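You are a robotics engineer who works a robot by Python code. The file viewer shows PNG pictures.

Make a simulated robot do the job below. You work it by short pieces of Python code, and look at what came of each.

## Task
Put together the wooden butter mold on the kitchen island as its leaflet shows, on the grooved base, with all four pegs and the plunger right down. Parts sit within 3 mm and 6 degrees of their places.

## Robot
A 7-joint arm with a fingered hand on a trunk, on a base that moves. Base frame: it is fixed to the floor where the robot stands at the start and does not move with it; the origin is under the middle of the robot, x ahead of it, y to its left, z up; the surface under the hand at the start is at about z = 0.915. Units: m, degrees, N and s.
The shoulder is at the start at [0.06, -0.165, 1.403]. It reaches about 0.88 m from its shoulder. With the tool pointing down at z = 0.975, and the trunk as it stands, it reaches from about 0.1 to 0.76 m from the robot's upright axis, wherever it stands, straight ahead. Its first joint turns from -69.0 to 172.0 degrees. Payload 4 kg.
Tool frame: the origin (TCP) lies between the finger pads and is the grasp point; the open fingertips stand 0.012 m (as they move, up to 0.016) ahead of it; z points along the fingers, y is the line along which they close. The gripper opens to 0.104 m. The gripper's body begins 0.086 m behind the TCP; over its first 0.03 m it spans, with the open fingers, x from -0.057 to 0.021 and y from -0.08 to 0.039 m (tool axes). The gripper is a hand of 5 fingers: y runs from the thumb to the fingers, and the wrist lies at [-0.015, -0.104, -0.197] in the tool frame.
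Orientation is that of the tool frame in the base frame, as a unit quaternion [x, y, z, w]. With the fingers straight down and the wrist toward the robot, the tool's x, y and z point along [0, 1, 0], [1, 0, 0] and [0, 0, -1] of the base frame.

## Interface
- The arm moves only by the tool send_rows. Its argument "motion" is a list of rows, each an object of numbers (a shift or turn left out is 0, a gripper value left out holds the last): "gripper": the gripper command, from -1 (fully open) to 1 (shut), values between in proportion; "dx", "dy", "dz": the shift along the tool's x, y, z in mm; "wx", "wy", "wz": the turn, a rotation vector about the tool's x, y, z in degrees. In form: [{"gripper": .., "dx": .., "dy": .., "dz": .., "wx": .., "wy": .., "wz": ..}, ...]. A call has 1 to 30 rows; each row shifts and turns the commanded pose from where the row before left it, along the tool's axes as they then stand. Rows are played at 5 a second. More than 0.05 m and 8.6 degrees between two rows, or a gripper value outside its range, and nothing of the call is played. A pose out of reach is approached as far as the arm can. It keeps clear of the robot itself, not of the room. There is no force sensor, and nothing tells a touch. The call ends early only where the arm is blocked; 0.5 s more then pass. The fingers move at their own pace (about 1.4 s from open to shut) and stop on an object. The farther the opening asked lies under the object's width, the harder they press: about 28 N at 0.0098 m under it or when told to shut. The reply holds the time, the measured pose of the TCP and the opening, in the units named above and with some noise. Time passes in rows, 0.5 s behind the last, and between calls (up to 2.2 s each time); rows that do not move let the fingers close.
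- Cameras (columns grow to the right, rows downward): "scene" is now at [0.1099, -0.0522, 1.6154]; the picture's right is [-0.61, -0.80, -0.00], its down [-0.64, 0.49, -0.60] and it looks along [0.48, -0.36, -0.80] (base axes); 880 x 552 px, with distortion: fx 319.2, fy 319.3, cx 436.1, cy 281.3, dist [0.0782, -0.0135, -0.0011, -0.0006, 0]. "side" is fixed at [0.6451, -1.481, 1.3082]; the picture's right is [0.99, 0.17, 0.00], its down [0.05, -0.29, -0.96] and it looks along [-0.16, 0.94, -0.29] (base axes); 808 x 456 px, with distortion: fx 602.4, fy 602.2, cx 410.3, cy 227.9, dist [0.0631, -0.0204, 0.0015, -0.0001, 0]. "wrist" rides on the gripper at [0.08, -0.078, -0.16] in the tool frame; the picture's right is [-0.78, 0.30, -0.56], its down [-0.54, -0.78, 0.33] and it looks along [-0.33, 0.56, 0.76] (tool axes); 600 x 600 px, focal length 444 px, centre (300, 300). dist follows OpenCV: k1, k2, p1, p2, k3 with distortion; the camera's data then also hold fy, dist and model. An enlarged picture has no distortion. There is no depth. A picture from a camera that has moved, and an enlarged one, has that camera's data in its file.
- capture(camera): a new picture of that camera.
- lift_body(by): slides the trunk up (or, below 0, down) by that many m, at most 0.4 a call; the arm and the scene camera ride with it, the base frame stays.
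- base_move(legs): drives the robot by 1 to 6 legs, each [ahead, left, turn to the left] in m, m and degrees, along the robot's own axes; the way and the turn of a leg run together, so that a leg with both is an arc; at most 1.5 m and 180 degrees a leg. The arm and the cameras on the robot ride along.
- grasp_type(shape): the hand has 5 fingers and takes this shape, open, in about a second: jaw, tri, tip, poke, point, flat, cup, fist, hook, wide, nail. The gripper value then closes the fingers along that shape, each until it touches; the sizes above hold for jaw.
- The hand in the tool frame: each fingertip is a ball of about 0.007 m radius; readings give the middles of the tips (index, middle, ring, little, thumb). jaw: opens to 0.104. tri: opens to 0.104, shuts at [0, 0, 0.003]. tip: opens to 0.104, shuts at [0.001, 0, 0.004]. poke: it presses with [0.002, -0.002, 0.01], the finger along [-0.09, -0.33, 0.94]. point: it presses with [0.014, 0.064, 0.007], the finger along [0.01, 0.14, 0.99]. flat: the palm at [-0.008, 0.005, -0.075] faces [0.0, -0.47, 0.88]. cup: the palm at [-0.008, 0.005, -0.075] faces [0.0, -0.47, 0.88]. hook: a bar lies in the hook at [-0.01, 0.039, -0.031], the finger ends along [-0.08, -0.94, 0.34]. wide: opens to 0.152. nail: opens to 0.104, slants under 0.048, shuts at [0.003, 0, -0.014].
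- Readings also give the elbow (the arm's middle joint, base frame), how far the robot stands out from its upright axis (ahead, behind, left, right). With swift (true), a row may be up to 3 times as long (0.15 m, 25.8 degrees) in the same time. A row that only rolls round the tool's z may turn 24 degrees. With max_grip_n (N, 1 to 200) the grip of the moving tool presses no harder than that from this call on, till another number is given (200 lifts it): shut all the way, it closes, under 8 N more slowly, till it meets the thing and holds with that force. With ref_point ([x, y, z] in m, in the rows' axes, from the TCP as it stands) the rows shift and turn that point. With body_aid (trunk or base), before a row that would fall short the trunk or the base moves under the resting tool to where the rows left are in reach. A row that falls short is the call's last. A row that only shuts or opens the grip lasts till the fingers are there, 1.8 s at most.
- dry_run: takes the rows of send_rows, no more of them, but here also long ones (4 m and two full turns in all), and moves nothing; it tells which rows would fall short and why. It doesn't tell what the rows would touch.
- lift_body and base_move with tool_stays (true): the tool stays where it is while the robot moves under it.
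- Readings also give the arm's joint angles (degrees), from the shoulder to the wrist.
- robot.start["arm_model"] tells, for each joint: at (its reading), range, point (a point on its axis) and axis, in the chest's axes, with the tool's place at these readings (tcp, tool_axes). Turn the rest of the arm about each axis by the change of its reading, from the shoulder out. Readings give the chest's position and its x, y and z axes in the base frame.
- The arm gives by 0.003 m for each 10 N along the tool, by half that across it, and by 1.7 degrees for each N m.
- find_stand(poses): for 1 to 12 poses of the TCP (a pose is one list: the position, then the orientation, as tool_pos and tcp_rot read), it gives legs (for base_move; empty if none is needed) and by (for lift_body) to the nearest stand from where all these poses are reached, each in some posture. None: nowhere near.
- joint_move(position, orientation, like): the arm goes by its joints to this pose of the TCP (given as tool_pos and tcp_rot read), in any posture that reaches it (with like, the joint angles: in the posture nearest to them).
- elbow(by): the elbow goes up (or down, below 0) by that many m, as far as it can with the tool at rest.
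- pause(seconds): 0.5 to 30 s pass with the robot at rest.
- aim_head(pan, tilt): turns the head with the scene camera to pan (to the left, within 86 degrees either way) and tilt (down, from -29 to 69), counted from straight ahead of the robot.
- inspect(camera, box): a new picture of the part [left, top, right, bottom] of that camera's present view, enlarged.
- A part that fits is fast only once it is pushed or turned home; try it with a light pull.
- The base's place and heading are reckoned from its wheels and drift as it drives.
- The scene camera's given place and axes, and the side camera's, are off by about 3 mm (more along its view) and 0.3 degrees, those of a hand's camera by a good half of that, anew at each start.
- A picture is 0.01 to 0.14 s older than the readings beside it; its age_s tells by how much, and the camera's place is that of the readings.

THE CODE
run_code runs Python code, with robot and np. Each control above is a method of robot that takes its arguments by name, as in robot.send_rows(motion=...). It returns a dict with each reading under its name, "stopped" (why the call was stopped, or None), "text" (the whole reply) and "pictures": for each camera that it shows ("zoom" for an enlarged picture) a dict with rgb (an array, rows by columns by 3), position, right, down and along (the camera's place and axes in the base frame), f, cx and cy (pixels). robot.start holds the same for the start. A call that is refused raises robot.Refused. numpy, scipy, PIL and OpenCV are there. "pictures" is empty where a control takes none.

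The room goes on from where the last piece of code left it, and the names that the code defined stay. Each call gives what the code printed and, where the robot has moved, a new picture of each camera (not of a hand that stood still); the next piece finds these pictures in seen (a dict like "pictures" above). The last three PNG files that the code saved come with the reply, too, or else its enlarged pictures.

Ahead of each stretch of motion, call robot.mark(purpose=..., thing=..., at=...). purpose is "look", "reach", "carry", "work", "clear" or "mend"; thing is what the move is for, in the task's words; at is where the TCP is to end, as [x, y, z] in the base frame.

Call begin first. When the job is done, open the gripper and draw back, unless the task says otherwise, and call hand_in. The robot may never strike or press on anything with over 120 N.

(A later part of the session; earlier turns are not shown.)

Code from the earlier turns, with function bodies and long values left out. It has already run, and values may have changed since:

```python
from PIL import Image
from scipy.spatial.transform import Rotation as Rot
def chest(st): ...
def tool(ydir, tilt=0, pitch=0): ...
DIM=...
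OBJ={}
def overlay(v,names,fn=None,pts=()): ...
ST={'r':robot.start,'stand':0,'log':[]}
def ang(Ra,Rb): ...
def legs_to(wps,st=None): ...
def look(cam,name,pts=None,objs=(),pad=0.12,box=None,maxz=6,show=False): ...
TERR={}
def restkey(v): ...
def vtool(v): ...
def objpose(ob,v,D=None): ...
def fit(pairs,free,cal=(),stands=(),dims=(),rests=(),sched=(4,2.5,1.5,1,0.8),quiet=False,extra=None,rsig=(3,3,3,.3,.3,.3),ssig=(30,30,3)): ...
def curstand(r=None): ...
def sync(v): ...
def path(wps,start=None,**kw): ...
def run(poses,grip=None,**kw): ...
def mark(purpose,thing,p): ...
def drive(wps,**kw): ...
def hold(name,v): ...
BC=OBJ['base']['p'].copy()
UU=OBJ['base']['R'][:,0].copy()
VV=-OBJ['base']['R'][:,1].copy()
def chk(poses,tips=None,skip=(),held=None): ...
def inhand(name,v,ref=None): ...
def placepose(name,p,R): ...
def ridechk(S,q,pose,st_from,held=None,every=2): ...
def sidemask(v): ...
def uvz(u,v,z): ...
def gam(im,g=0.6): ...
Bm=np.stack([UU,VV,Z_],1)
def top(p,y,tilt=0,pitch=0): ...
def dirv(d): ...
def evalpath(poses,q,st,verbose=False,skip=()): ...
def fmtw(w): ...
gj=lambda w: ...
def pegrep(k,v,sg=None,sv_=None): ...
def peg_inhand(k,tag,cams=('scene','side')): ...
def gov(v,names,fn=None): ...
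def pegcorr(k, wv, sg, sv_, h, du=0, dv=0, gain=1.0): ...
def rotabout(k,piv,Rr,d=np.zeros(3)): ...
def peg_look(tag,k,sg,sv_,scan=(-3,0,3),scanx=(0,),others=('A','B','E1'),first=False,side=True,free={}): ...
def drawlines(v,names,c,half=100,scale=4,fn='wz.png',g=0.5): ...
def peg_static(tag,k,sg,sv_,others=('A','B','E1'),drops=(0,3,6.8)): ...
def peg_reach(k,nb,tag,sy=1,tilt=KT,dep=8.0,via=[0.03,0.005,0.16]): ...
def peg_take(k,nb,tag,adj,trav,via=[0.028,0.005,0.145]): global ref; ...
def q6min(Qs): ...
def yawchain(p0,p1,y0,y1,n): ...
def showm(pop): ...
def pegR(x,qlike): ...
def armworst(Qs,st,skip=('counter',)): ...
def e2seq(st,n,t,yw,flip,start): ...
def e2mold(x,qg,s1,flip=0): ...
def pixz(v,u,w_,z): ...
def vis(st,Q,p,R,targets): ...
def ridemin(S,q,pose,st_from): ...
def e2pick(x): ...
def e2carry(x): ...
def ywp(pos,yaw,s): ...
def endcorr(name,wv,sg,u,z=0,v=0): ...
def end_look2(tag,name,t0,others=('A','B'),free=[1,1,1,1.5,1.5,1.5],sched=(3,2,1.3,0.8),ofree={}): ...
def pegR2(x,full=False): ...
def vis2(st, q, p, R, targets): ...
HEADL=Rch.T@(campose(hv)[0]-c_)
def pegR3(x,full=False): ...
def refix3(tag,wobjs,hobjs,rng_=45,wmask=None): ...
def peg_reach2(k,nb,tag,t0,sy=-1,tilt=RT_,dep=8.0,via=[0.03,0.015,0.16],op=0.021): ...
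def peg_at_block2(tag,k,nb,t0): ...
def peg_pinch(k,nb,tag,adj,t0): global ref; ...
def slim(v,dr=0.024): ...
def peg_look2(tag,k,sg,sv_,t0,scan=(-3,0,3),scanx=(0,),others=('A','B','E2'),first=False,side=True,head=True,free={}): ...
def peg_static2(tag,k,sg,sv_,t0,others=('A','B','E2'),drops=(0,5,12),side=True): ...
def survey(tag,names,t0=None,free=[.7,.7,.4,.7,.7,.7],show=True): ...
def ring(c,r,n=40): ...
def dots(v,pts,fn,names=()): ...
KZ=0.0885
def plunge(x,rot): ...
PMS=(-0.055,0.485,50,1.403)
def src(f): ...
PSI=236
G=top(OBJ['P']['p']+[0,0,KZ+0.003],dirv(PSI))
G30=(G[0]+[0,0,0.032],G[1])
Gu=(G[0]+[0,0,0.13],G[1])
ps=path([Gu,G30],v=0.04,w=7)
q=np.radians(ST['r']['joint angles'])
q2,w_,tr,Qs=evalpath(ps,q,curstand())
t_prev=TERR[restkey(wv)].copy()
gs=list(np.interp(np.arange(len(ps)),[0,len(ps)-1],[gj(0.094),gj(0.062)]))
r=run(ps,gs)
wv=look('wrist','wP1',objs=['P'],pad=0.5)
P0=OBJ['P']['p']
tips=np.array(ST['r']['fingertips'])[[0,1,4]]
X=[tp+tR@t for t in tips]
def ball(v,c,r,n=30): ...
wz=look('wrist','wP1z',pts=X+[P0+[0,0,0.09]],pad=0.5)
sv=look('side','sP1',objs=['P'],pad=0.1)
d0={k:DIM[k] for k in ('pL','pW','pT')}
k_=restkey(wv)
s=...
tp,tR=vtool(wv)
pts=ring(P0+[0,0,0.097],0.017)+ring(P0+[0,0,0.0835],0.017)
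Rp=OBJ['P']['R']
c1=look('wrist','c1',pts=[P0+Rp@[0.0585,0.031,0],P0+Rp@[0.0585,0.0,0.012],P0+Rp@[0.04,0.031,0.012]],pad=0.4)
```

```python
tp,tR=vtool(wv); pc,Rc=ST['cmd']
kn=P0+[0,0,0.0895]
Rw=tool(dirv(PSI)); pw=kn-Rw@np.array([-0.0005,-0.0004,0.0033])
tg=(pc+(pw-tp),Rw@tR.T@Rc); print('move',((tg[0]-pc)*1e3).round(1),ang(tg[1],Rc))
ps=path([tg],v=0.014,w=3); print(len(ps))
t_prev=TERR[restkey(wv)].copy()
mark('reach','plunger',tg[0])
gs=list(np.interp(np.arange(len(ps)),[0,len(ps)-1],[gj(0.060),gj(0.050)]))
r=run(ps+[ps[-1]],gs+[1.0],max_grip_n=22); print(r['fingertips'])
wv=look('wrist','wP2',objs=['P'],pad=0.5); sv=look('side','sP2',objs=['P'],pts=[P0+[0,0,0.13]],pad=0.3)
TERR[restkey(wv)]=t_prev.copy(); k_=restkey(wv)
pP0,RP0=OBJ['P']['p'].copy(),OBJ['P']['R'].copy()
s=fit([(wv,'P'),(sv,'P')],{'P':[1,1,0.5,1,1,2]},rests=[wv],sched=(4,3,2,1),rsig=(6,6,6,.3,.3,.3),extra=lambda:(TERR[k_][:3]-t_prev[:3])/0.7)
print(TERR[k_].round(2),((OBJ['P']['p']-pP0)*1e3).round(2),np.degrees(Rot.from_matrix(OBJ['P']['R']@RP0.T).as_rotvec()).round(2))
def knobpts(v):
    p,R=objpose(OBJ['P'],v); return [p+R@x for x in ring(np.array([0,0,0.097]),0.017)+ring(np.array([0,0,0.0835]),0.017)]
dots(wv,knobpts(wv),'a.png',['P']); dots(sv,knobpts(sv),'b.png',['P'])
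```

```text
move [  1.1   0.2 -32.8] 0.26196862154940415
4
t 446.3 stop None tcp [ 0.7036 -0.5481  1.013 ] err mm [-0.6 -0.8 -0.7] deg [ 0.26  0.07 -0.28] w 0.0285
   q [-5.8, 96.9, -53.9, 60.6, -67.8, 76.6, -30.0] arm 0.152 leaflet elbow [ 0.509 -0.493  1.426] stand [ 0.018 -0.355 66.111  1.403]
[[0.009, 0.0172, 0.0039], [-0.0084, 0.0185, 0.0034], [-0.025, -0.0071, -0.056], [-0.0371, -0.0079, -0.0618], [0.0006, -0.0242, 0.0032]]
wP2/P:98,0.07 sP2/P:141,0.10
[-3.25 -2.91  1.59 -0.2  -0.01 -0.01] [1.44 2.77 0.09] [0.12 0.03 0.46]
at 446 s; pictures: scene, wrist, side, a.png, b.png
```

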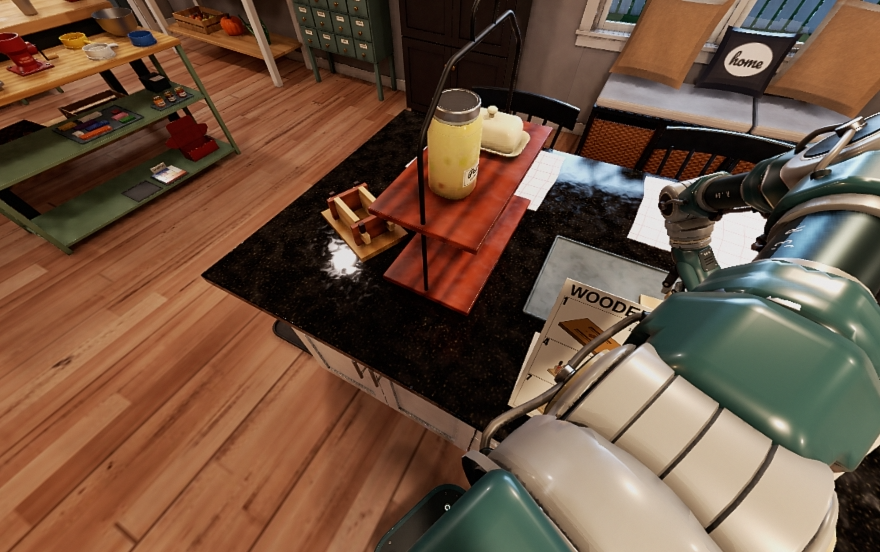

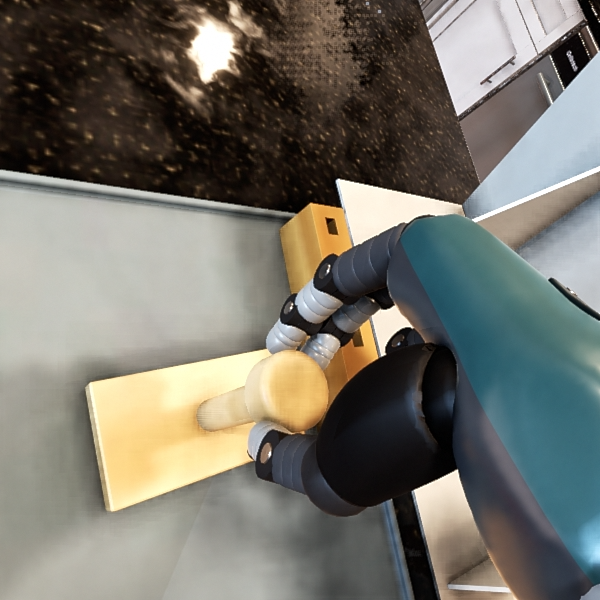

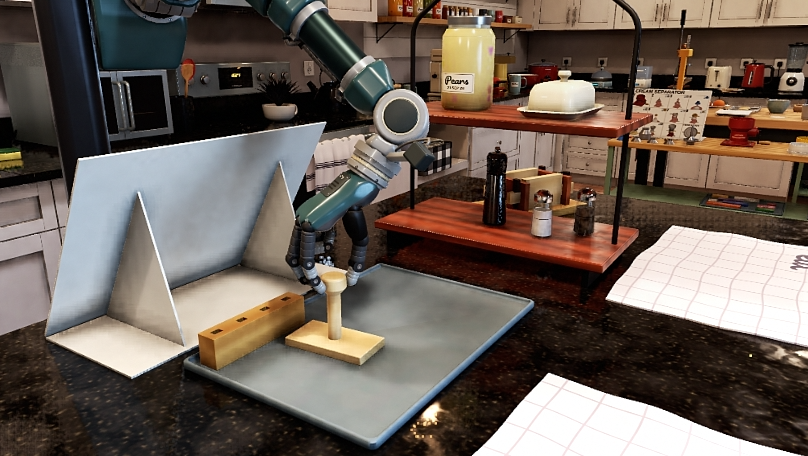

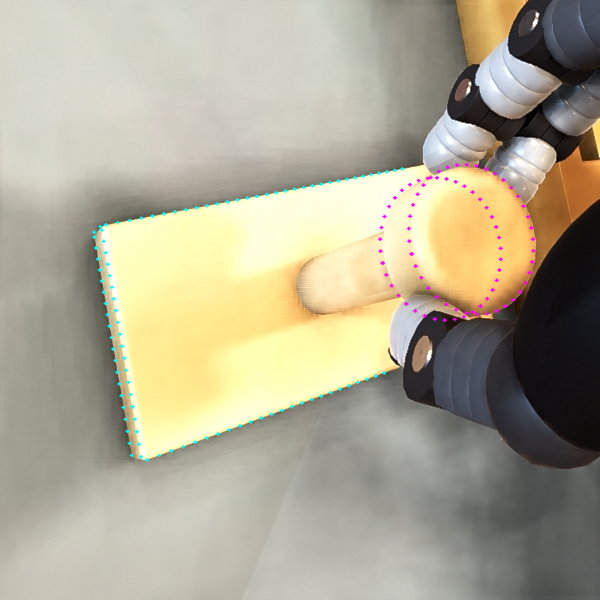

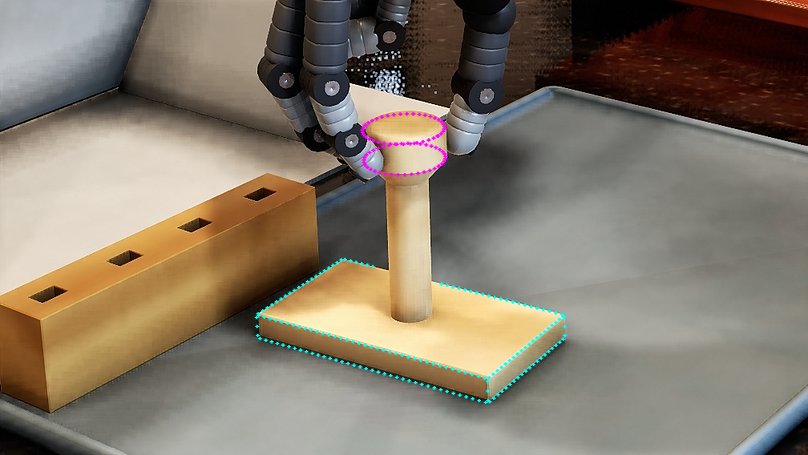

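```python
tp,tR=vtool(wv); tips=np.array(ST['r']['fingertips'])[[0,1,4]]
X=[tp+tR@t for t in tips]; Pn=OBJ['P']['p'].copy()
print(((np.array(X)-Pn)*1e3).round(1), [round(np.linalg.norm((x-Pn)[:2])*1e3,1) for x in X])
sz=look('side','sP2z',pts=X+[Pn+[0,0,0.07]],pad=0.9)
pts=knobpts(sz)
for x in X: pts+=ball(sz,x,0.007)
dots(sz,pts,'a.png'); Image.fromarray(sz.rgb).save('b.png')
wz=look('wrist','wP2z',pts=X+[Pn+[0,0,0.09]],pad=0.7); Image.fromarray(wz.rgb).save('c.png')
```

```text
[[ -3.3 -21.8  88.7]
 [-18.4 -13.1  89.3]
 [ 13.   17.2  89.6]] [np.float64(22.0), np.float64(22.6), np.float64(21.6)]
at 446 s; pictures: a.png, b.png, c.png
```

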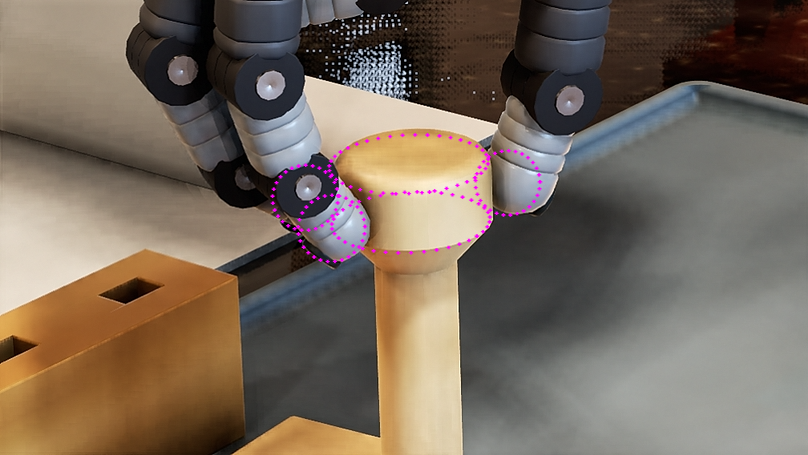

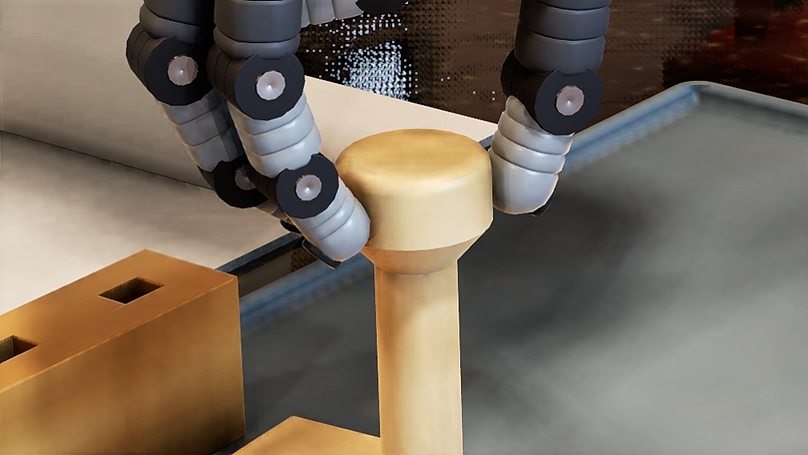

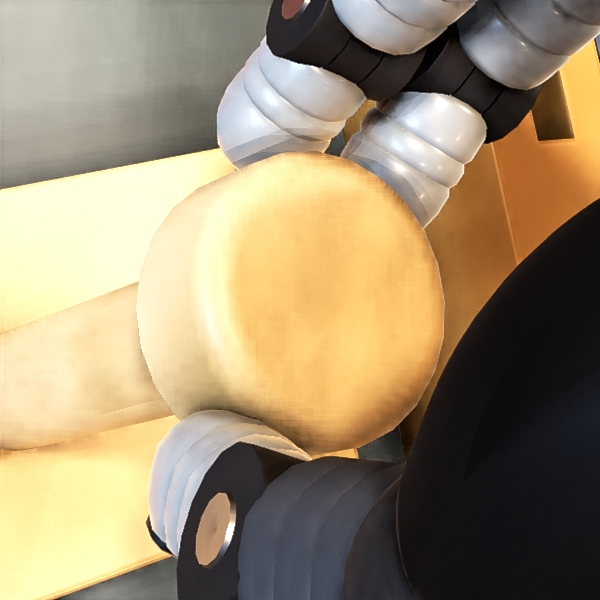

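```python
hold('P',wv); RPH0=OBJ['P']['R'].copy(); inhand('P',wv,RPH0)
t_prev=TERR[restkey(wv)].copy()
pc,Rc=ST['cmd']
mark('carry','plunger',uvz(0,0,93) if False else BC+[0,0,0.093])
ps=path([(pc+[0,0,0.03],Rc)],v=0.012,w=3)
r=run(ps); print(r['fingertips'])
wv=look('wrist','wP3',objs=['P'],pad=0.5); sv=look('side','sP3',objs=['P'],pts=[Pn+[0,0,0.16]],pad=0.3)
TERR[restkey(wv)]=t_prev.copy(); k_=restkey(wv)
s=fit([(wv,'P'),(sv,'P')],{'P':[2,2,1,2,2,2]},rests=[wv],sched=(4,3,2,1),rsig=(6,6,6,.3,.3,.3),extra=lambda:(TERR[k_][:3]-t_prev[:3])/0.7)
print(TERR[k_].round(2)); inhand('P',wv,RPH0)
dots(wv,knobpts(wv),'a.png',['P']); dots(sv,knobpts(sv),'b.png',['P'])
```

```text
P p [-0.1 -2.2 92.7] rel rot [0. 0. 0.] tips in part [[-5.5, -21.2, 88.7], [-19.7, -11.0, 89.3], [14.6, 16.0, 89.6]]
t 447.6 stop None tcp [ 0.7048 -0.5494  1.0433] err mm [ 0.5 -2.1 -0.4] deg [ 0.19  0.07 -0.21] w 0.0232
   q [-5.4, 101.9, -56.2, 64.0, -64.2, 76.5, -30.9] arm 0.173 leaflet elbow [ 0.507 -0.49   1.455] stand [ 0.018 -0.355 66.111  1.403]
[[0.009, 0.0169, 0.0042], [-0.0103, 0.018, 0.0035], [-0.0252, -0.0055, -0.0652], [-0.0369, -0.0061, -0.0696], [-0.0001, -0.0216, 0.0028]]
wP3/P:96,0.07 sP3/P:136,0.11
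[-3.35 -2.69  1.84  0.07 -0.08 -0.09]
P p [-0.5 -1.9 93. ] rel rot [ 0.71 -0.2   2.27] tips in part [[-3.5, -20.0, 89.0], [-19.5, -9.1, 89.7], [12.8, 16.0, 90.0]]
at 448 s; pictures: scene, wrist, side, a.png, b.png
```

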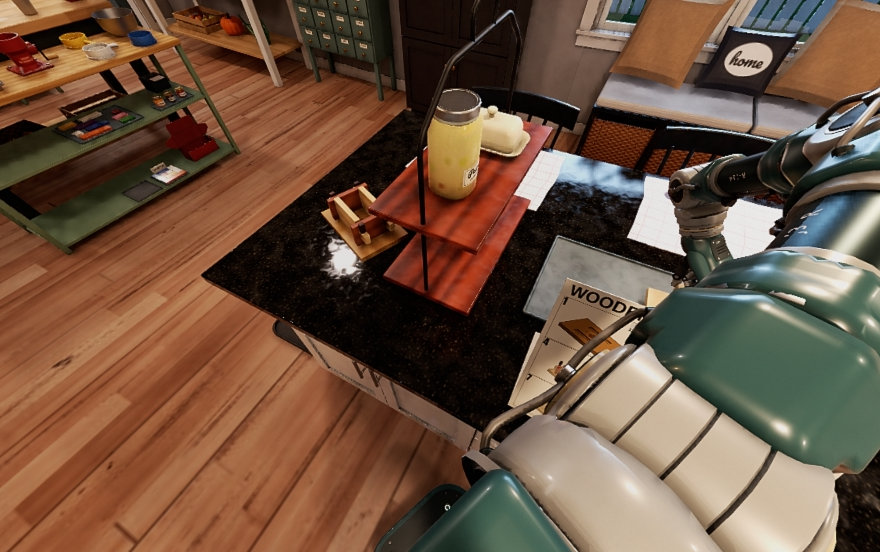

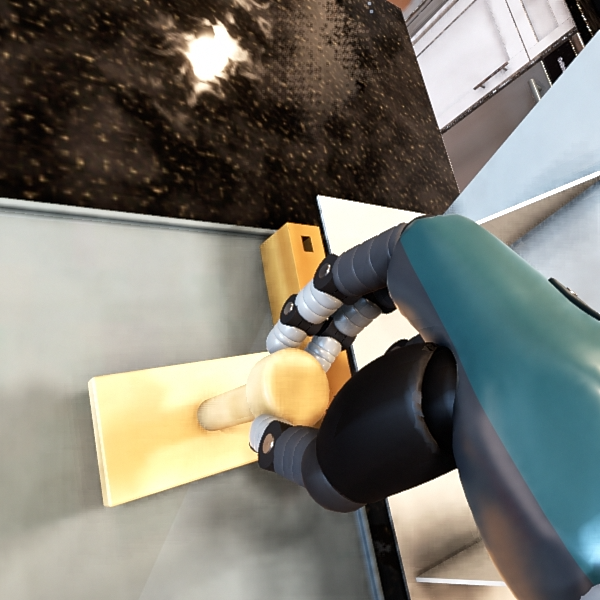

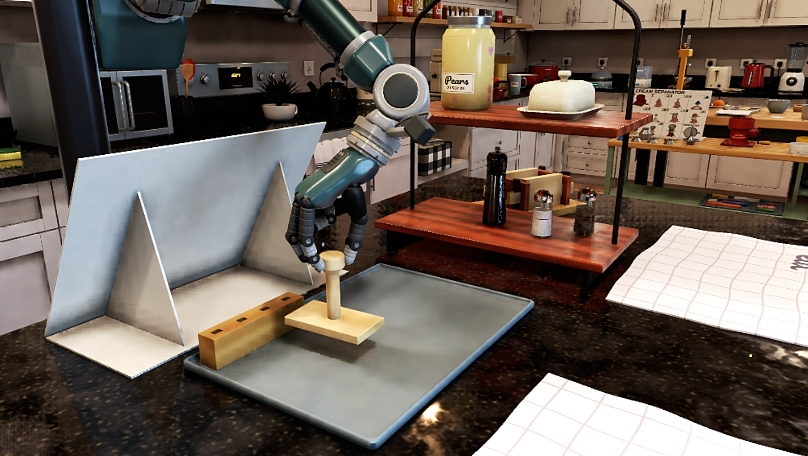

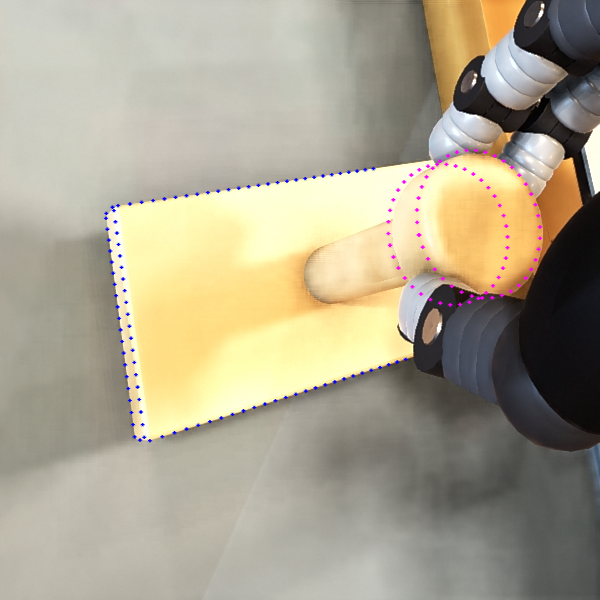

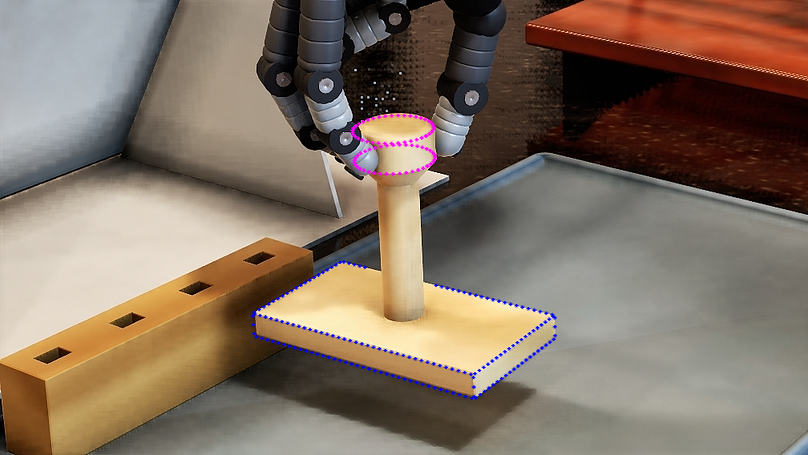

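```python
def yawof(R): return np.degrees(np.arctan2(R[1,1],R[0,1]))%360
def Ptarget(z,u=-0.15,v=0.55,dyaw=0.0):
    Xd=UU+VV*(0.003+dyaw); Xd/=np.linalg.norm(Xd); R=np.stack([Xd,np.cross([0,0,1.],Xd),[0,0,1.]],1)
    return placepose('P',uvz(u,v,z),R)
print(uvz(0,0,10),BC,UU,VV)
pf=Ptarget(0); print(pf[0],yawof(pf[1]))
st0=curstand(); q=np.radians(ST['r']['joint angles'])
for zt,yw in ((1.315,262),(1.315,268),(1.30,268)):
    TP=(np.array([0.73,-0.44,zt]),tool(dirv(yw)))
    pc,Rc=ST['cmd']
    ps=path([(np.array([pc[0]+0.006,pc[1]+0.012,1.13]),tool(dirv(242))),TP],v=0.035,w=6)
    q2,w_,tr,Qs=evalpath(ps,q,st0); print(zt,yw,len(ps),fmtw(w_),np.degrees(q2).round()); chk(ps,held='P')
    WP=[(-0.385,-0.16,61),(-0.385,0.32,55),PMS[:3]]
    L,S=legs_to(WP); pe=ridechk(S,q2,TP,st0,held='P'); print(L,pe[0].round(3),yawof(pe[1]))
    ps2=path([Ptarget(180),Ptarget(82),Ptarget(0)],start=pe,v=0.035,w=6)
    q3,w_,tr,Qs=evalpath(ps2,q2,S[-1]); print(len(ps2),fmtw(w_),np.degrees(q3).round()); chk(ps2,held='P')
    print()
```

```text
[0.639  0.2621 0.944 ] [0.639  0.2621 0.934 ] [0.389  0.9212 0.    ] [ 0.9212 -0.389  -0.    ]
[0.6403 0.261  1.027 ] 299.30085799764277
1.315 262 11 e 0.000 arm 0.178 jm 16.065 selfc 0.216 hand 0.121 [ -4. 131. -42.  75. -64.  90. -52.]
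0:block21 1:block36 2:block64 3:block94 4:block124 5:block154 6:leaflet151 7:leaflet150 8:leaflet154 9:leaflet159 10:leaflet162
arm frame215 frame193 frame187 frame169 frame177 frame172 frame148 frame151 frame177 frame224 frame245 frame240 frame249 jar265 jar272
0:leaflet122 1:leaflet84 2:leaflet51 3:leaflet38 4:leaflet41 5:leaflet42 6:leaflet38 7:leaflet53 8:leaflet87 9:leaflet123 10:leaflet134 11:shelfU135 12:frame117 13:frame102 14:frame98 15:frame101 16:frame115 17:shelfU126 18:shelfU126 19:shelfU127 20:shelfU100 21:shelfU76 22:shelfU62 23:shelfU62 24:shelfU71 25:shelfU74 26:shelfU65 27:shelfU70 28:shelfU79 29:shelfU88
foot 0.295
[[-0.0047, 0.4483, -5.11], [0.4072, 0.2545, -6.0], [0.3319, -0.1614, -5.0]] [0.605 0.206 1.315] 245.88878796178602
17 e 0.000 arm 0.203 jm 14.402 selfc 0.209 hand 0.090 [ -15.  102.  -35.   87. -115.   57.  -52.]
0:shelfU89 1:shelfU89 2:shelfU90 3:shelfU91 4:shelfU92 5:shelfU94 6:shelfU97 7:shelfU101 8:shelfU106 9:shelfU113 10:k293 11:k261 12:A28 13:B1 14:B1 15:A1 16:base0

1.315 268 11 e 0.000 arm 0.178 jm 14.869 selfc 0.212 hand 0.120 [ -2. 132. -43.  78. -66.  87. -55.]
0:block21 1:block36 2:block64 3:block94 4:block124 5:block154 6:leaflet150 7:leaflet150 8:leaflet154 9:leaflet159 10:leaflet162
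arm frame216 frame195 frame188 frame171 frame183 frame180 frame158 frame160 frame186 frame232 frame252 frame245 frame252 jar269 jar275
0:leaflet122 1:leaflet84 2:leaflet51 3:leaflet38 4:leaflet39 5:leaflet41 6:leaflet38 7:leaflet54 8:leaflet87 9:leaflet123 10:leaflet137 11:shelfU132 12:frame116 13:frame104 14:frame103 15:frame109 16:shelfU125 17:shelfU125 18:shelfU126 19:shelfU127 20:shelfU101 21:shelfU79 22:shelfU66 23:shelfU68 24:shelfU77 25:shelfU68 26:shelfU60 27:shelfU66 28:shelfU75 29:shelfU84
foot 0.295
[[-0.0047, 0.4483, -5.11], [0.4072, 0.2545, -6.0], [0.3319, -0.1614, -5.0]] [0.605 0.206 1.315] 251.88878796178608
16 e 0.000 arm 0.203 jm 13.831 selfc 0.207 hand 0.090 [ -16.  102.  -34.   87. -115.   57.  -52.]
0:shelfU85 1:shelfU86 2:shelfU88 3:shelfU90 4:shelfU92 5:shelfU95 6:shelfU100 7:shelfU106 8:shelfU113 9:k293 10:k261 11:A28 12:B1 13:B1 14:A1 15:base0

1.3 268 10 e 0.000 arm 0.178 jm 16.009 selfc 0.216 hand 0.120 [ -2. 131. -44.  79. -67.  86. -54.]
0:block21 1:block39 2:block69 3:block101 4:block133 5:leaflet154 6:leaflet150 7:leaflet152 8:leaflet156 9:leaflet159
arm frame216 frame195 frame182 frame165 frame177 frame174 frame151 frame154 frame180 frame227 frame247 frame241 frame247 jar262 jar268
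0:leaflet118 1:leaflet78 2:leaflet41 3:leaflet23 4:leaflet26 5:leaflet27 6:leaflet23 7:leaflet44 8:leaflet80 9:leaflet116 10:leaflet130 11:shelfU128 12:frame108 13:frame95 14:frame94 15:frame100 16:frame118 17:shelfU122 18:shelfU123 19:shelfU123 20:shelfU96 21:shelfU73 22:shelfU60 23:shelfU62 24:shelfU71 25:shelfU61 26:shelfU52 27:shelfU60 28:shelfU69 29:shelfU79
foot 0.295
[[-0.0047, 0.4483, -5.11], [0.4072, 0.2545, -6.0], [0.3319, -0.1614, -5.0]] [0.605 0.206 1.3  ] 251.88878796178608
16 e 0.000 arm 0.203 jm 14.838 selfc 0.211 hand 0.090 [ -16.  102.  -34.   87. -115.   57.  -52.]
0:shelfU80 1:shelfU82 2:shelfU84 3:shelfU87 4:shelfU90 5:shelfU94 6:shelfU99 7:shelfU105 8:shelfU113 9:k291 10:k259 11:A27 12:B1 13:B1 14:A1 15:base0
at 448 s; pictures: none, as the robot has not moved
```

```python
TP=(np.array([0.73,-0.44,1.33]),tool(dirv(272)))
pc,Rc=ST['cmd']
ps=path([(np.array([pc[0]+0.006,pc[1]+0.012,1.13]),tool(dirv(243))),TP],v=0.035,w=6)
q2,w_,tr,Qs=evalpath(ps,q,st0); print(len(ps),fmtw(w_),np.degrees(q2).round()); chk(ps,held='P')
for fin in [PMS[:3],(-0.04,0.50,42),(-0.07,0.46,56),(-0.03,0.52,36)]:
    WP=[(-0.385,-0.16,61),(-0.385,0.32,55),fin]
    L,S=legs_to(WP); pe=ridechk(S,q2,TP,st0,held='P'); print(L,pe[0].round(3),yawof(pe[1]))
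    ps2=path([Ptarget(180),Ptarget(82)],start=pe,v=0.035,w=6)
    q3,w_,tr,Qs=evalpath(ps2,q2,S[-1]); print(len(ps2),fmtw(w_),np.degrees(q3).round())
    tg=[uvz(u,v,80) for u in (-58,58) for v in (-31,31)]
    print('vis',vis2(S[-1],q3,*ps2[-1],tg)); c,Rc_=chest(S[-1]); h=c+Rc_@HEADL; print('head uvz',((h-BC)@Bm*1e3).round())
    wc=ps2[-1][0]+ps2[-1][1]@np.array([0.08,-0.078,-0.16]); print('wrist cam uvz',((wc-BC)@Bm*1e3).round())
    print()
print('side cam',((sv.o-BC)@Bm*1e3).round())
```

```text
11 e 0.000 arm 0.178 jm 12.908 selfc 0.206 hand 0.121 [ -1. 134. -44.  79. -67.  86. -59.]
0:block21 1:block38 2:block67 3:block98 4:block130 5:leaflet153 6:leaflet149 7:leaflet150 8:leaflet156 9:leaflet163 10:leaflet167
arm frame216 frame197 frame195 frame181 frame195 frame192 frame172 frame174 frame199 frame243 frame261 frame253 frame259 frame276 frame278
0:leaflet128 1:leaflet92 2:leaflet64 3:leaflet53 4:leaflet53 5:leaflet55 6:leaflet53 7:leaflet65 8:leaflet95 9:leaflet132 10:leaflet145 11:shelfU135 12:shelfU125 13:frame117 14:frame117 15:frame124 16:shelfU130 17:shelfU131 18:shelfU131 19:shelfU132 20:shelfU108 21:shelfU89 22:shelfU78 23:shelfU80 24:shelfU89 25:shelfU73 26:shelfU67 27:shelfU73 28:shelfU81 29:shelfU88
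foot 0.295
[[-0.0047, 0.4483, -5.11], [0.4072, 0.2545, -6.0], [0.3319, -0.1614, -5.0]] [0.605 0.206 1.33 ] 255.88878796178608
13 e 0.000 arm 0.231 jm 12.516 selfc 0.203 hand 0.090 [  -9.  116.  -42.   93. -104.   54.  -56.]
vis [0.006, 0.011, 0.037, 0.04]
head uvz [  21. -645.  681.]
wrist cam uvz [111. -12. 334.]

arm frame216 frame197 frame195 frame181 frame195 frame192 frame172 frame174 frame199 frame243 frame258 frame239 frame230 frame230 frame216
0:leaflet128 1:leaflet92 2:leaflet64 3:leaflet53 4:leaflet53 5:leaflet55 6:leaflet53 7:leaflet65 8:leaflet95 9:leaflet132 10:leaflet145 11:shelfU135 12:shelfU125 13:frame117 14:frame117 15:frame124 16:shelfU130 17:shelfU131 18:shelfU131 19:shelfU132 20:shelfU109 21:shelfU87 22:shelfU70 23:shelfU61 24:shelfU62 25:shelfU62 26:shelfU62 27:shelfU51 28:shelfU50 29:shelfU50
foot 0.299
[[-0.0047, 0.4483, -5.11], [0.4072, 0.2545, -6.0], [0.3642, -0.1394, -13.0]] [0.575 0.132 1.33 ] 247.88878796178608
14 e 0.000 arm 0.217 jm 11.787 selfc 0.201 hand 0.072 [ -24.  118.  -25.   95. -104.   55.  -55.]
vis [0.017, 0.021, 0.048, 0.051]
head uvz [  28. -626.  681.]
wrist cam uvz [111. -12. 334.]

arm frame216 frame197 frame195 frame181 frame195 frame192 frame172 frame174 frame199 frame243 frame264 frame262 frame276 frame303 frame318
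0:leaflet128 1:leaflet92 2:leaflet64 3:leaflet53 4:leaflet53 5:leaflet55 6:leaflet53 7:leaflet65 8:leaflet95 9:leaflet132 10:leaflet145 11:shelfU135 12:shelfU125 13:frame117 14:frame117 15:frame124 16:shelfU130 17:shelfU131 18:shelfU131 19:shelfU132 20:shelfU108 21:shelfU91 22:shelfU86 23:shelfU94 24:shelfU89 25:shelfU80 26:shelfU85 27:shelfU98 28:shelfU111 29:shelfU125
foot 0.295
[[-0.0047, 0.4483, -5.11], [0.4072, 0.2545, -6.0], [0.2938, -0.1803, 1.0]] [0.616 0.252 1.33 ] 261.8887879617861
12 e 0.000 arm 0.231 jm 12.877 selfc 0.204 hand 0.090 [  -3.  116.  -52.   91. -101.   53.  -57.]
vis [-0.002, 0.002, 0.029, 0.032]
head uvz [  -0. -659.  681.]
wrist cam uvz [111. -12. 334.]

arm frame216 frame197 frame195 frame181 frame195 frame192 frame172 frame174 frame199 frame243 frame256 frame232 frame214 frame203 frame184
0:leaflet128 1:leaflet92 2:leaflet64 3:leaflet53 4:leaflet53 5:leaflet55 6:leaflet53 7:leaflet65 8:leaflet95 9:leaflet132 10:leaflet145 11:shelfU135 12:shelfU125 13:frame117 14:frame117 15:frame124 16:shelfU130 17:shelfU131 18:shelfU131 19:shelfU132 20:shelfU110 21:shelfU90 22:shelfU71 23:shelfU57 24:shelfU52 25:shelfU51 26:shelfU50 27:shelfU50 28:shelfU50 29:shelfU49
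foot 0.305
[[-0.0047, 0.4483, -5.11], [0.4072, 0.2545, -6.0], [0.3933, -0.1135, -19.0]] [0.543 0.09  1.33 ] 241.88878796178608
15 e 0.000 arm 0.179 jm 11.394 selfc 0.199 hand 0.058 [ -34.  122.  -16.   95. -103.   53.  -55.]
vis [0.023, 0.024, 0.053, 0.056]
head uvz [  41. -617.  681.]
wrist cam uvz [111. -12. 334.]

side cam [-1038.  1033.   374.]
at 448 s; pictures: none, as the robot has not moved
```

```python
t_prev=TERR[restkey(wv)].copy()
mark('carry','plunger',Ptarget(0)[0])
r=run(ps); print(r['fingertips'])
wv=look('wrist','wP4',objs=['P'],pad=0.5); sv=look('side','sP4',objs=['P'],pad=1.5)
TERR[restkey(wv)]=np.array([-3,-3,-1,0,0,0.]); k_=restkey(wv)
s=fit([(wv,'P')],{'P':[2,2,0.5,1.5,1.5,2]},sched=(4,3,2,1))
inhand('P',wv,RPH0)
dots(wv,knobpts(wv),'a.png',['P']); dots(sv,knobpts(sv),'b.png',['P'])
```

```text
t 450.3 stop None tcp [ 0.7298 -0.4403  1.3308] err mm [-0.2 -0.3  0.8] deg [-0.29  0.05  0.15] w 0.0226
   q [-0.2, 134.4, -42.6, 80.1, -67.7, 87.1, -58.1] arm 0.220 frame elbow [ 0.43  -0.456  1.629] stand [ 0.018 -0.355 66.111  1.401]
[[0.0086, 0.0167, 0.0035], [-0.0103, 0.018, 0.0035], [-0.025, -0.0043, -0.0666], [-0.0369, -0.0061, -0.0696], [-0.0001, -0.0216, 0.0028]]
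wP4/P:95,0.03
P p [-0.5 -1.4 93.1] rel rot [ 0.34 -1.06  2.13] tips in part [[-4.8, -18.8, 89.7], [-20.6, -8.3, 89.5], [11.7, 16.8, 90.2]]
at 450 s; pictures: scene, wrist, side, a.png, b.png
```

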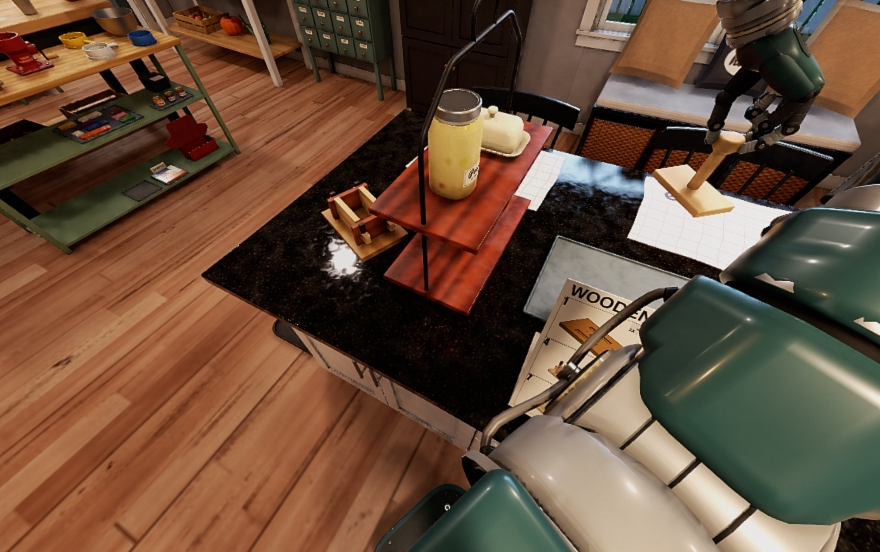

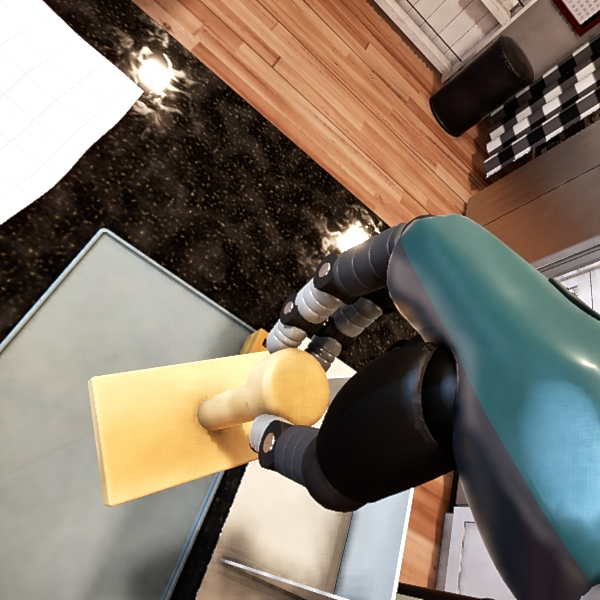

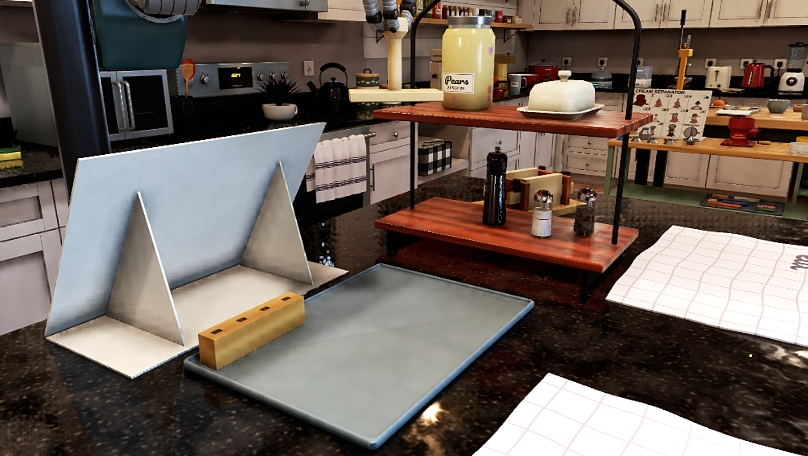

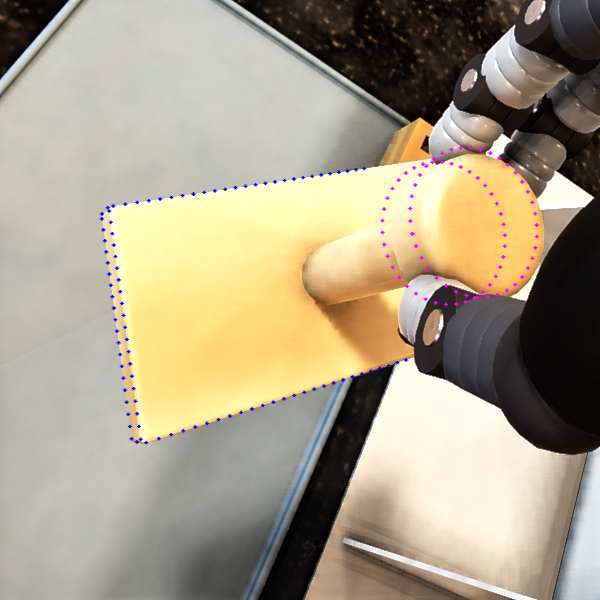

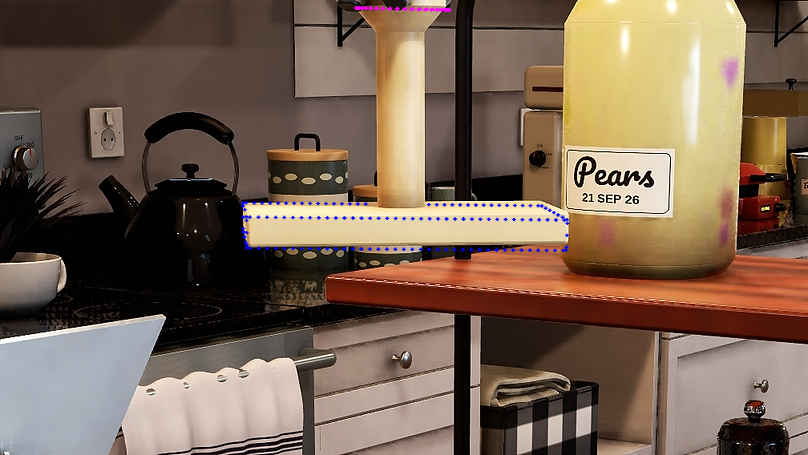

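```python
hv=slim(look('scene','hP4',objs=['P'],pad=1.2)); sv=look('side','sP4',objs=['P'],pad=0.6)
s=fit([(wv,'P'),(sv,'P'),(hv,'P')],{'P':[2,2,1,2,2,2]},rests=[wv],sched=(4,3,2,1,0.7),rsig=(5,5,5,.2,.2,.2))
print(s.round(2),TERR[k_].round(2)); inhand('P',wv,RPH0)
p_,R_=objpose(OBJ['P'],wv); print('Z',R_[:,2].round(4))
dots(wv,knobpts(wv),'a.png',['P']); dots(sv,knobpts(sv),'b.png',['P']); dots(hv,knobpts(hv),'c.png',['P'])
```

```text
wP4/P:97,0.10 sP4/P:123,0.25 hP4/P:171,0.18
[0.14 0.15 0.57 0.23 0.23 0.16 0.36 0.34 0.58 0.2  0.19 0.16] [-1.04 -3.41  0.9   0.02 -0.04  0.09]
P p [-0.2 -1.3 93.7] rel rot [0.51 0.06 1.91] tips in part [[-3.5, -19.5, 90.3], [-19.2, -8.9, 90.4], [13.2, 16.0, 90.8]]
Z [-0.0036 -0.0021  1.    ]
at 450 s; pictures: a.png, b.png, c.png
```

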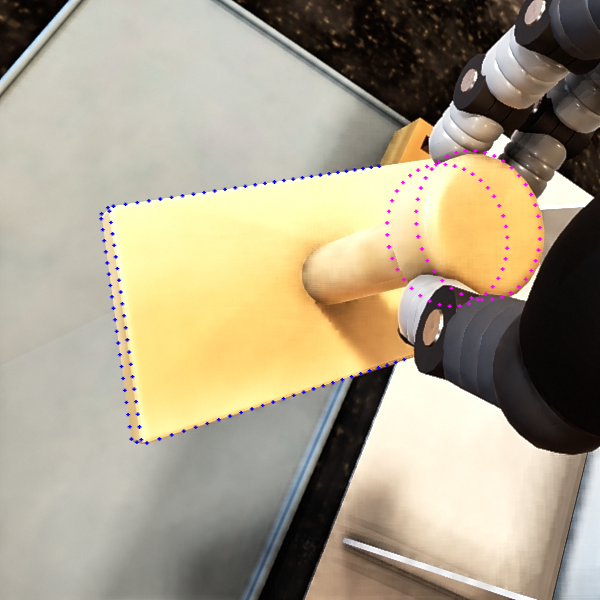

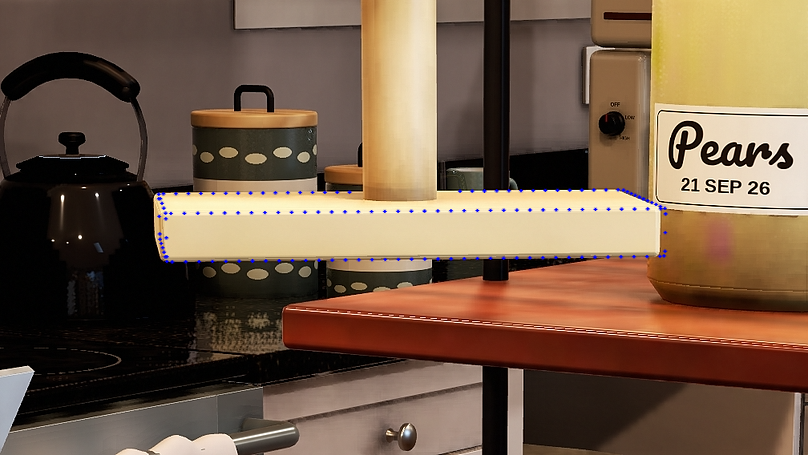

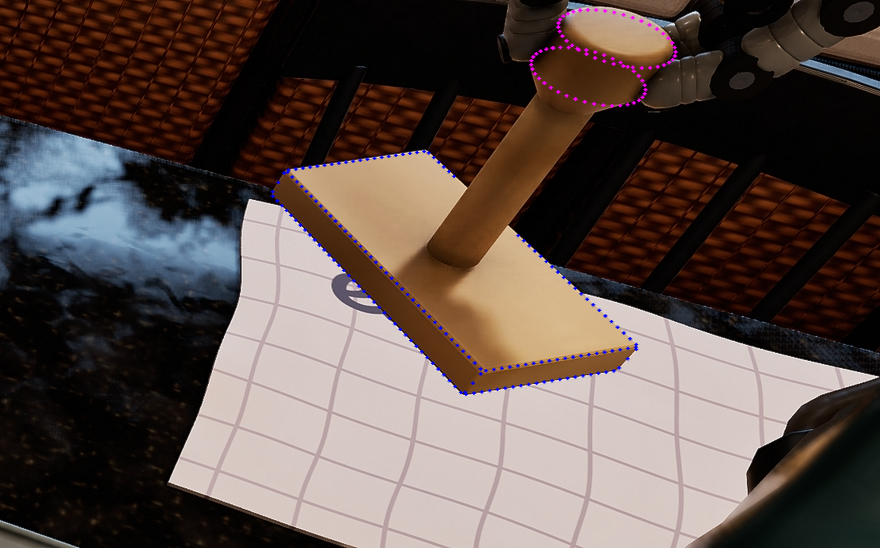

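```python
sync(wv)
WP=[(-0.385,-0.16,61),(-0.385,0.32,55),(-0.052,0.488,49)]
L,S=legs_to(WP); pe=ridechk(S,np.radians(ST['r']['joint angles']),ST['cmd'],curstand(),held='P')
mark('carry','plunger',Ptarget(0)[0])
r=drive(WP); print(r['fingertips'])
wv=refix3('P5',['base','A','B','E1','E2'],['base','B','E1'])
```

```text
sync [ 0.7317 -0.4404  1.3331] terr [-1.04 -3.41  0.9   0.02 -0.04  0.09]
arm frame209 frame190 frame189 frame177 frame193 frame193 frame175 frame179 frame206 frame252 frame270 frame261 frame265 frame280 frame280
0:leaflet131 1:leaflet95 2:leaflet67 3:leaflet55 4:leaflet55 5:leaflet57 6:leaflet56 7:leaflet67 8:leaflet95 9:leaflet131 10:leaflet145 11:shelfU134 12:shelfU124 13:frame118 14:frame118 15:frame125 16:shelfU129 17:shelfU130 18:shelfU130 19:shelfU132 20:shelfU108 21:shelfU88 22:shelfU78 23:shelfU79 24:shelfU86 25:shelfU72 26:shelfU65 27:shelfU69 28:shelfU76 29:shelfU82
foot 0.295
legs [[-0.0047, 0.4483, -5.11], [0.4072, 0.2545, -6.0], [0.3376, -0.159, -6.0]]
t 458.4 stop None tcp [0.6048 0.2058 1.3312] err mm [0. 0. 0.] deg [0. 0. 0.] w 0.0217
   q [0.2, 134.3, -42.6, 80.1, -67.7, 87.2, -58.0] arm 0.287 frame elbow [0.308 0.269 1.63 ] stand [-0.058  0.484 49.611  1.402]
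[[0.009, 0.0168, 0.0042], [-0.0078, 0.0178, 0.0035], [-0.025, -0.0043, -0.0666], [-0.0369, -0.0061, -0.0696], [0.0018, -0.0213, 0.003]]
wP5/base:87,0.27 wP5/A:49,0.71 wP5/B:39,0.33 wP5/E1:4,0.64 wP5/E2:40,0.17 hP5/base:94,0.05 hP5/B:90,0.25 hP5/E1:67,0.25
sync [0.6065 0.1956 1.3301] terr [-1.55 -4.05 -1.1  -0.07  0.1  -0.08]
drift change [ 5.79 -0.07 -0.53] [-0.052  0.484 49.08   1.402]
at 458 s; pictures: scene, wrist, side, o1.png, o2.png
```

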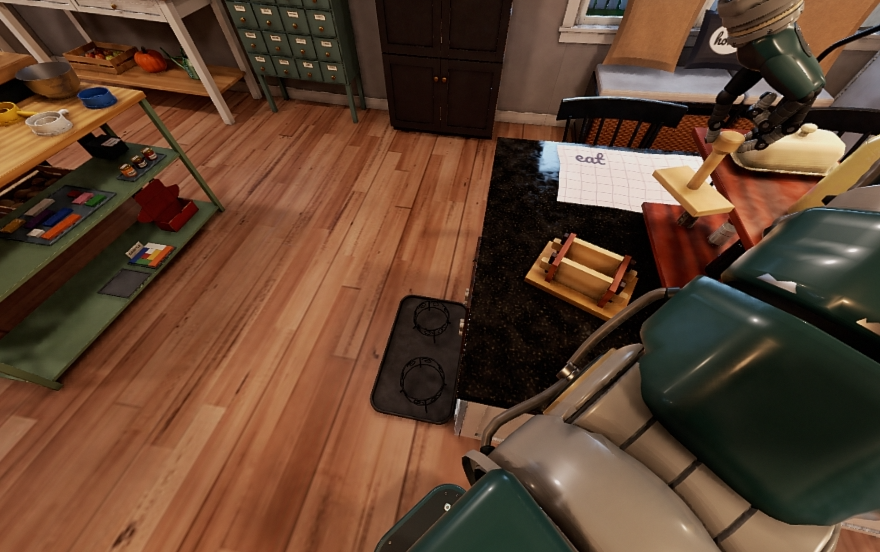

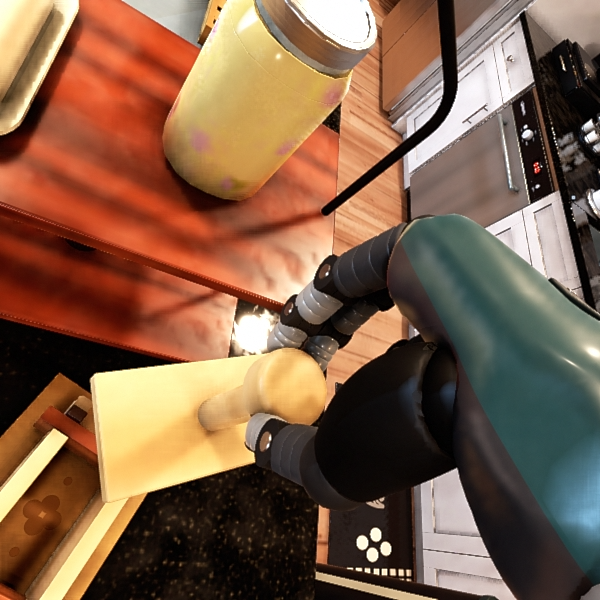

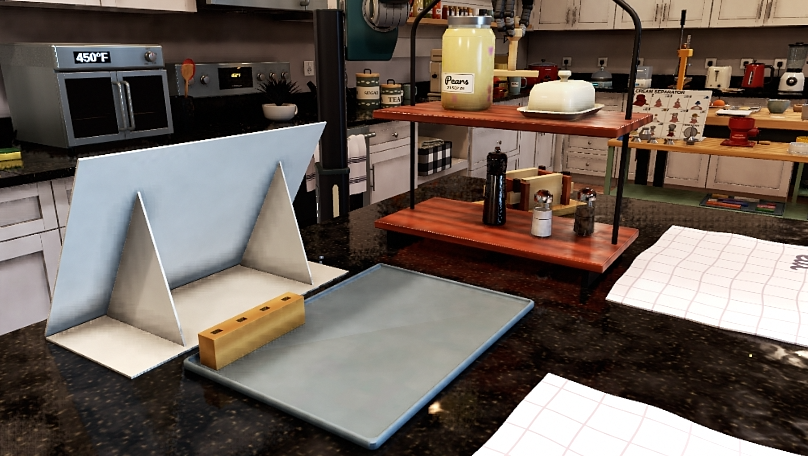

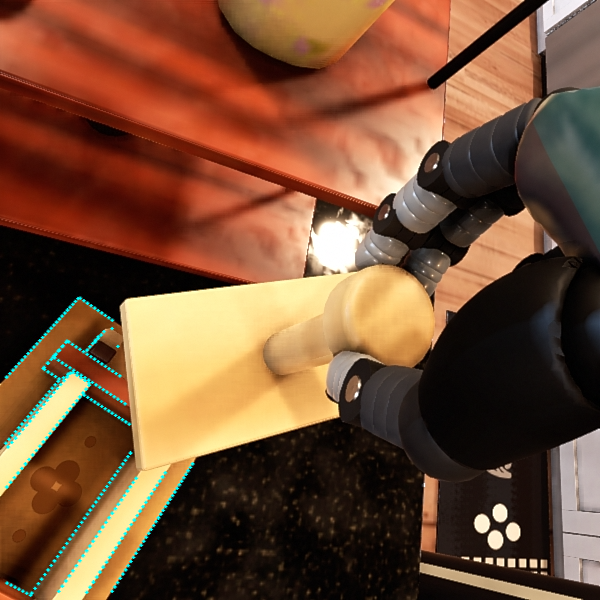

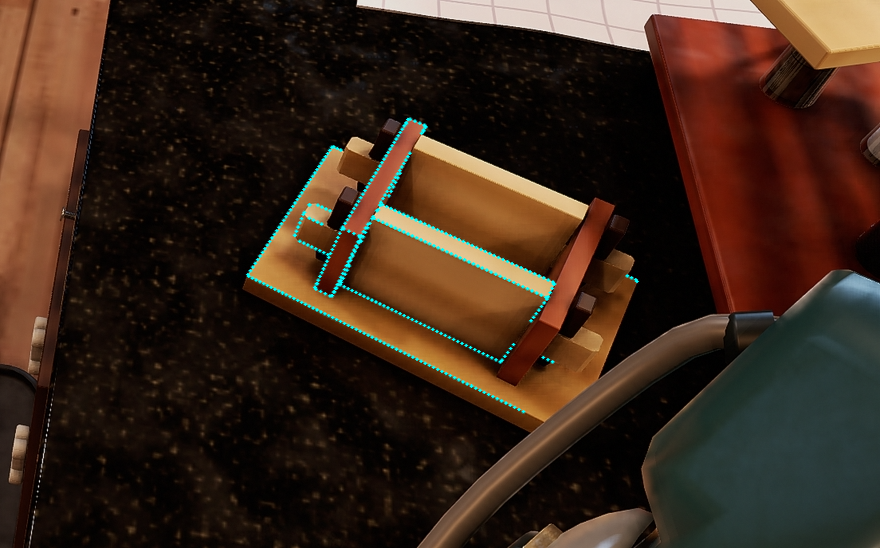

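```python
t_prev=TERR[restkey(wv)].copy(); k_=restkey(wv)
wz=look('wrist','wP5z',objs=['P'],pad=0.3); hv=slim(look('scene','hP5z',objs=['P'],pad=1.0)); hb=slim(look('scene','hP5b',objs=['base'],pad=0.3),0.015); sv=sidemask(look('side','sP5',objs=['P'],pad=0.6))
ALLB=['base','A','B','E1','E2']
s=fit([(wz,'P'),(hv,'P')]+[(v,o) for v in (wv,hb) for o in ALLB],{'P':[1.5,1.5,0.7,0.7,0.7,2]},rests=[wv],stands=[ST['stand']],sched=(4,3,2,1,0.7),ssig=(2,2,0.2),rsig=(5,5,5,.2,.2,.2))
print(s.round(2),TERR[k_].round(2)); inhand('P',wv,RPH0)
p_,R_=objpose(OBJ['P'],wv); print('Z',R_[:,2].round(4))
dots(wz,knobpts(wz),'a.png',['P']); dots(hv,knobpts(hv),'b.png',['P']); overlay(wv,ALLB+['P'],'c.png')
sync(wv)
ps=path([Ptarget(175),Ptarget(88)],v=0.035,w=6)
q=np.radians(ST['r']['joint angles']); q3,w_,tr,Qs=evalpath(ps,q,curstand()); print(len(ps),fmtw(w_),np.degrees(q3).round()); chk(ps,held='P'); print(yawof(ps[-1][1]))
```

```text
wP5z/P:96,0.17 hP5z/P:170,0.10 wP5/base:86,0.20 wP5/A:49,0.29 wP5/B:41,0.34 wP5/E1:4,1.47 wP5/E2:39,0.33 hP5b/base:163,0.08 hP5b/A:138,0.20 hP5b/B:151,0.23 hP5b/E1:96,0.30 hP5b/E2:108,0.22
[0.13 0.13 0.44 0.13 0.16 0.16 0.17 0.52 0.04 0.47 0.32 0.47 0.05 0.08 0.11] [-0.73 -5.35  1.38  0.13  0.11 -0.02]
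P p [-0.9 -1.2 93.4] rel rot [-0.24 -0.8   3.56] tips in part [[-3.9, -20.3, 89.2], [-18.1, -11.2, 89.7], [12.8, 14.6, 90.6]]
Z [0.0133 0.0003 0.9999]
sync [0.6073 0.1944 1.3326] terr [-0.73 -5.35  1.38  0.13  0.11 -0.02]
13 e 0.000 arm 0.228 jm 13.145 selfc 0.204 hand 0.088 [  -6.  116.  -43.   95. -105.   54.  -58.]
0:shelfU83 1:shelfU84 2:shelfU85 3:shelfU87 4:shelfU89 5:shelfU93 6:shelfU99 7:shelfU107 8:k2115 9:k282 10:A50 11:A25 12:A13
300.5899588641298
at 458 s; pictures: a.png, b.png, c.png
```

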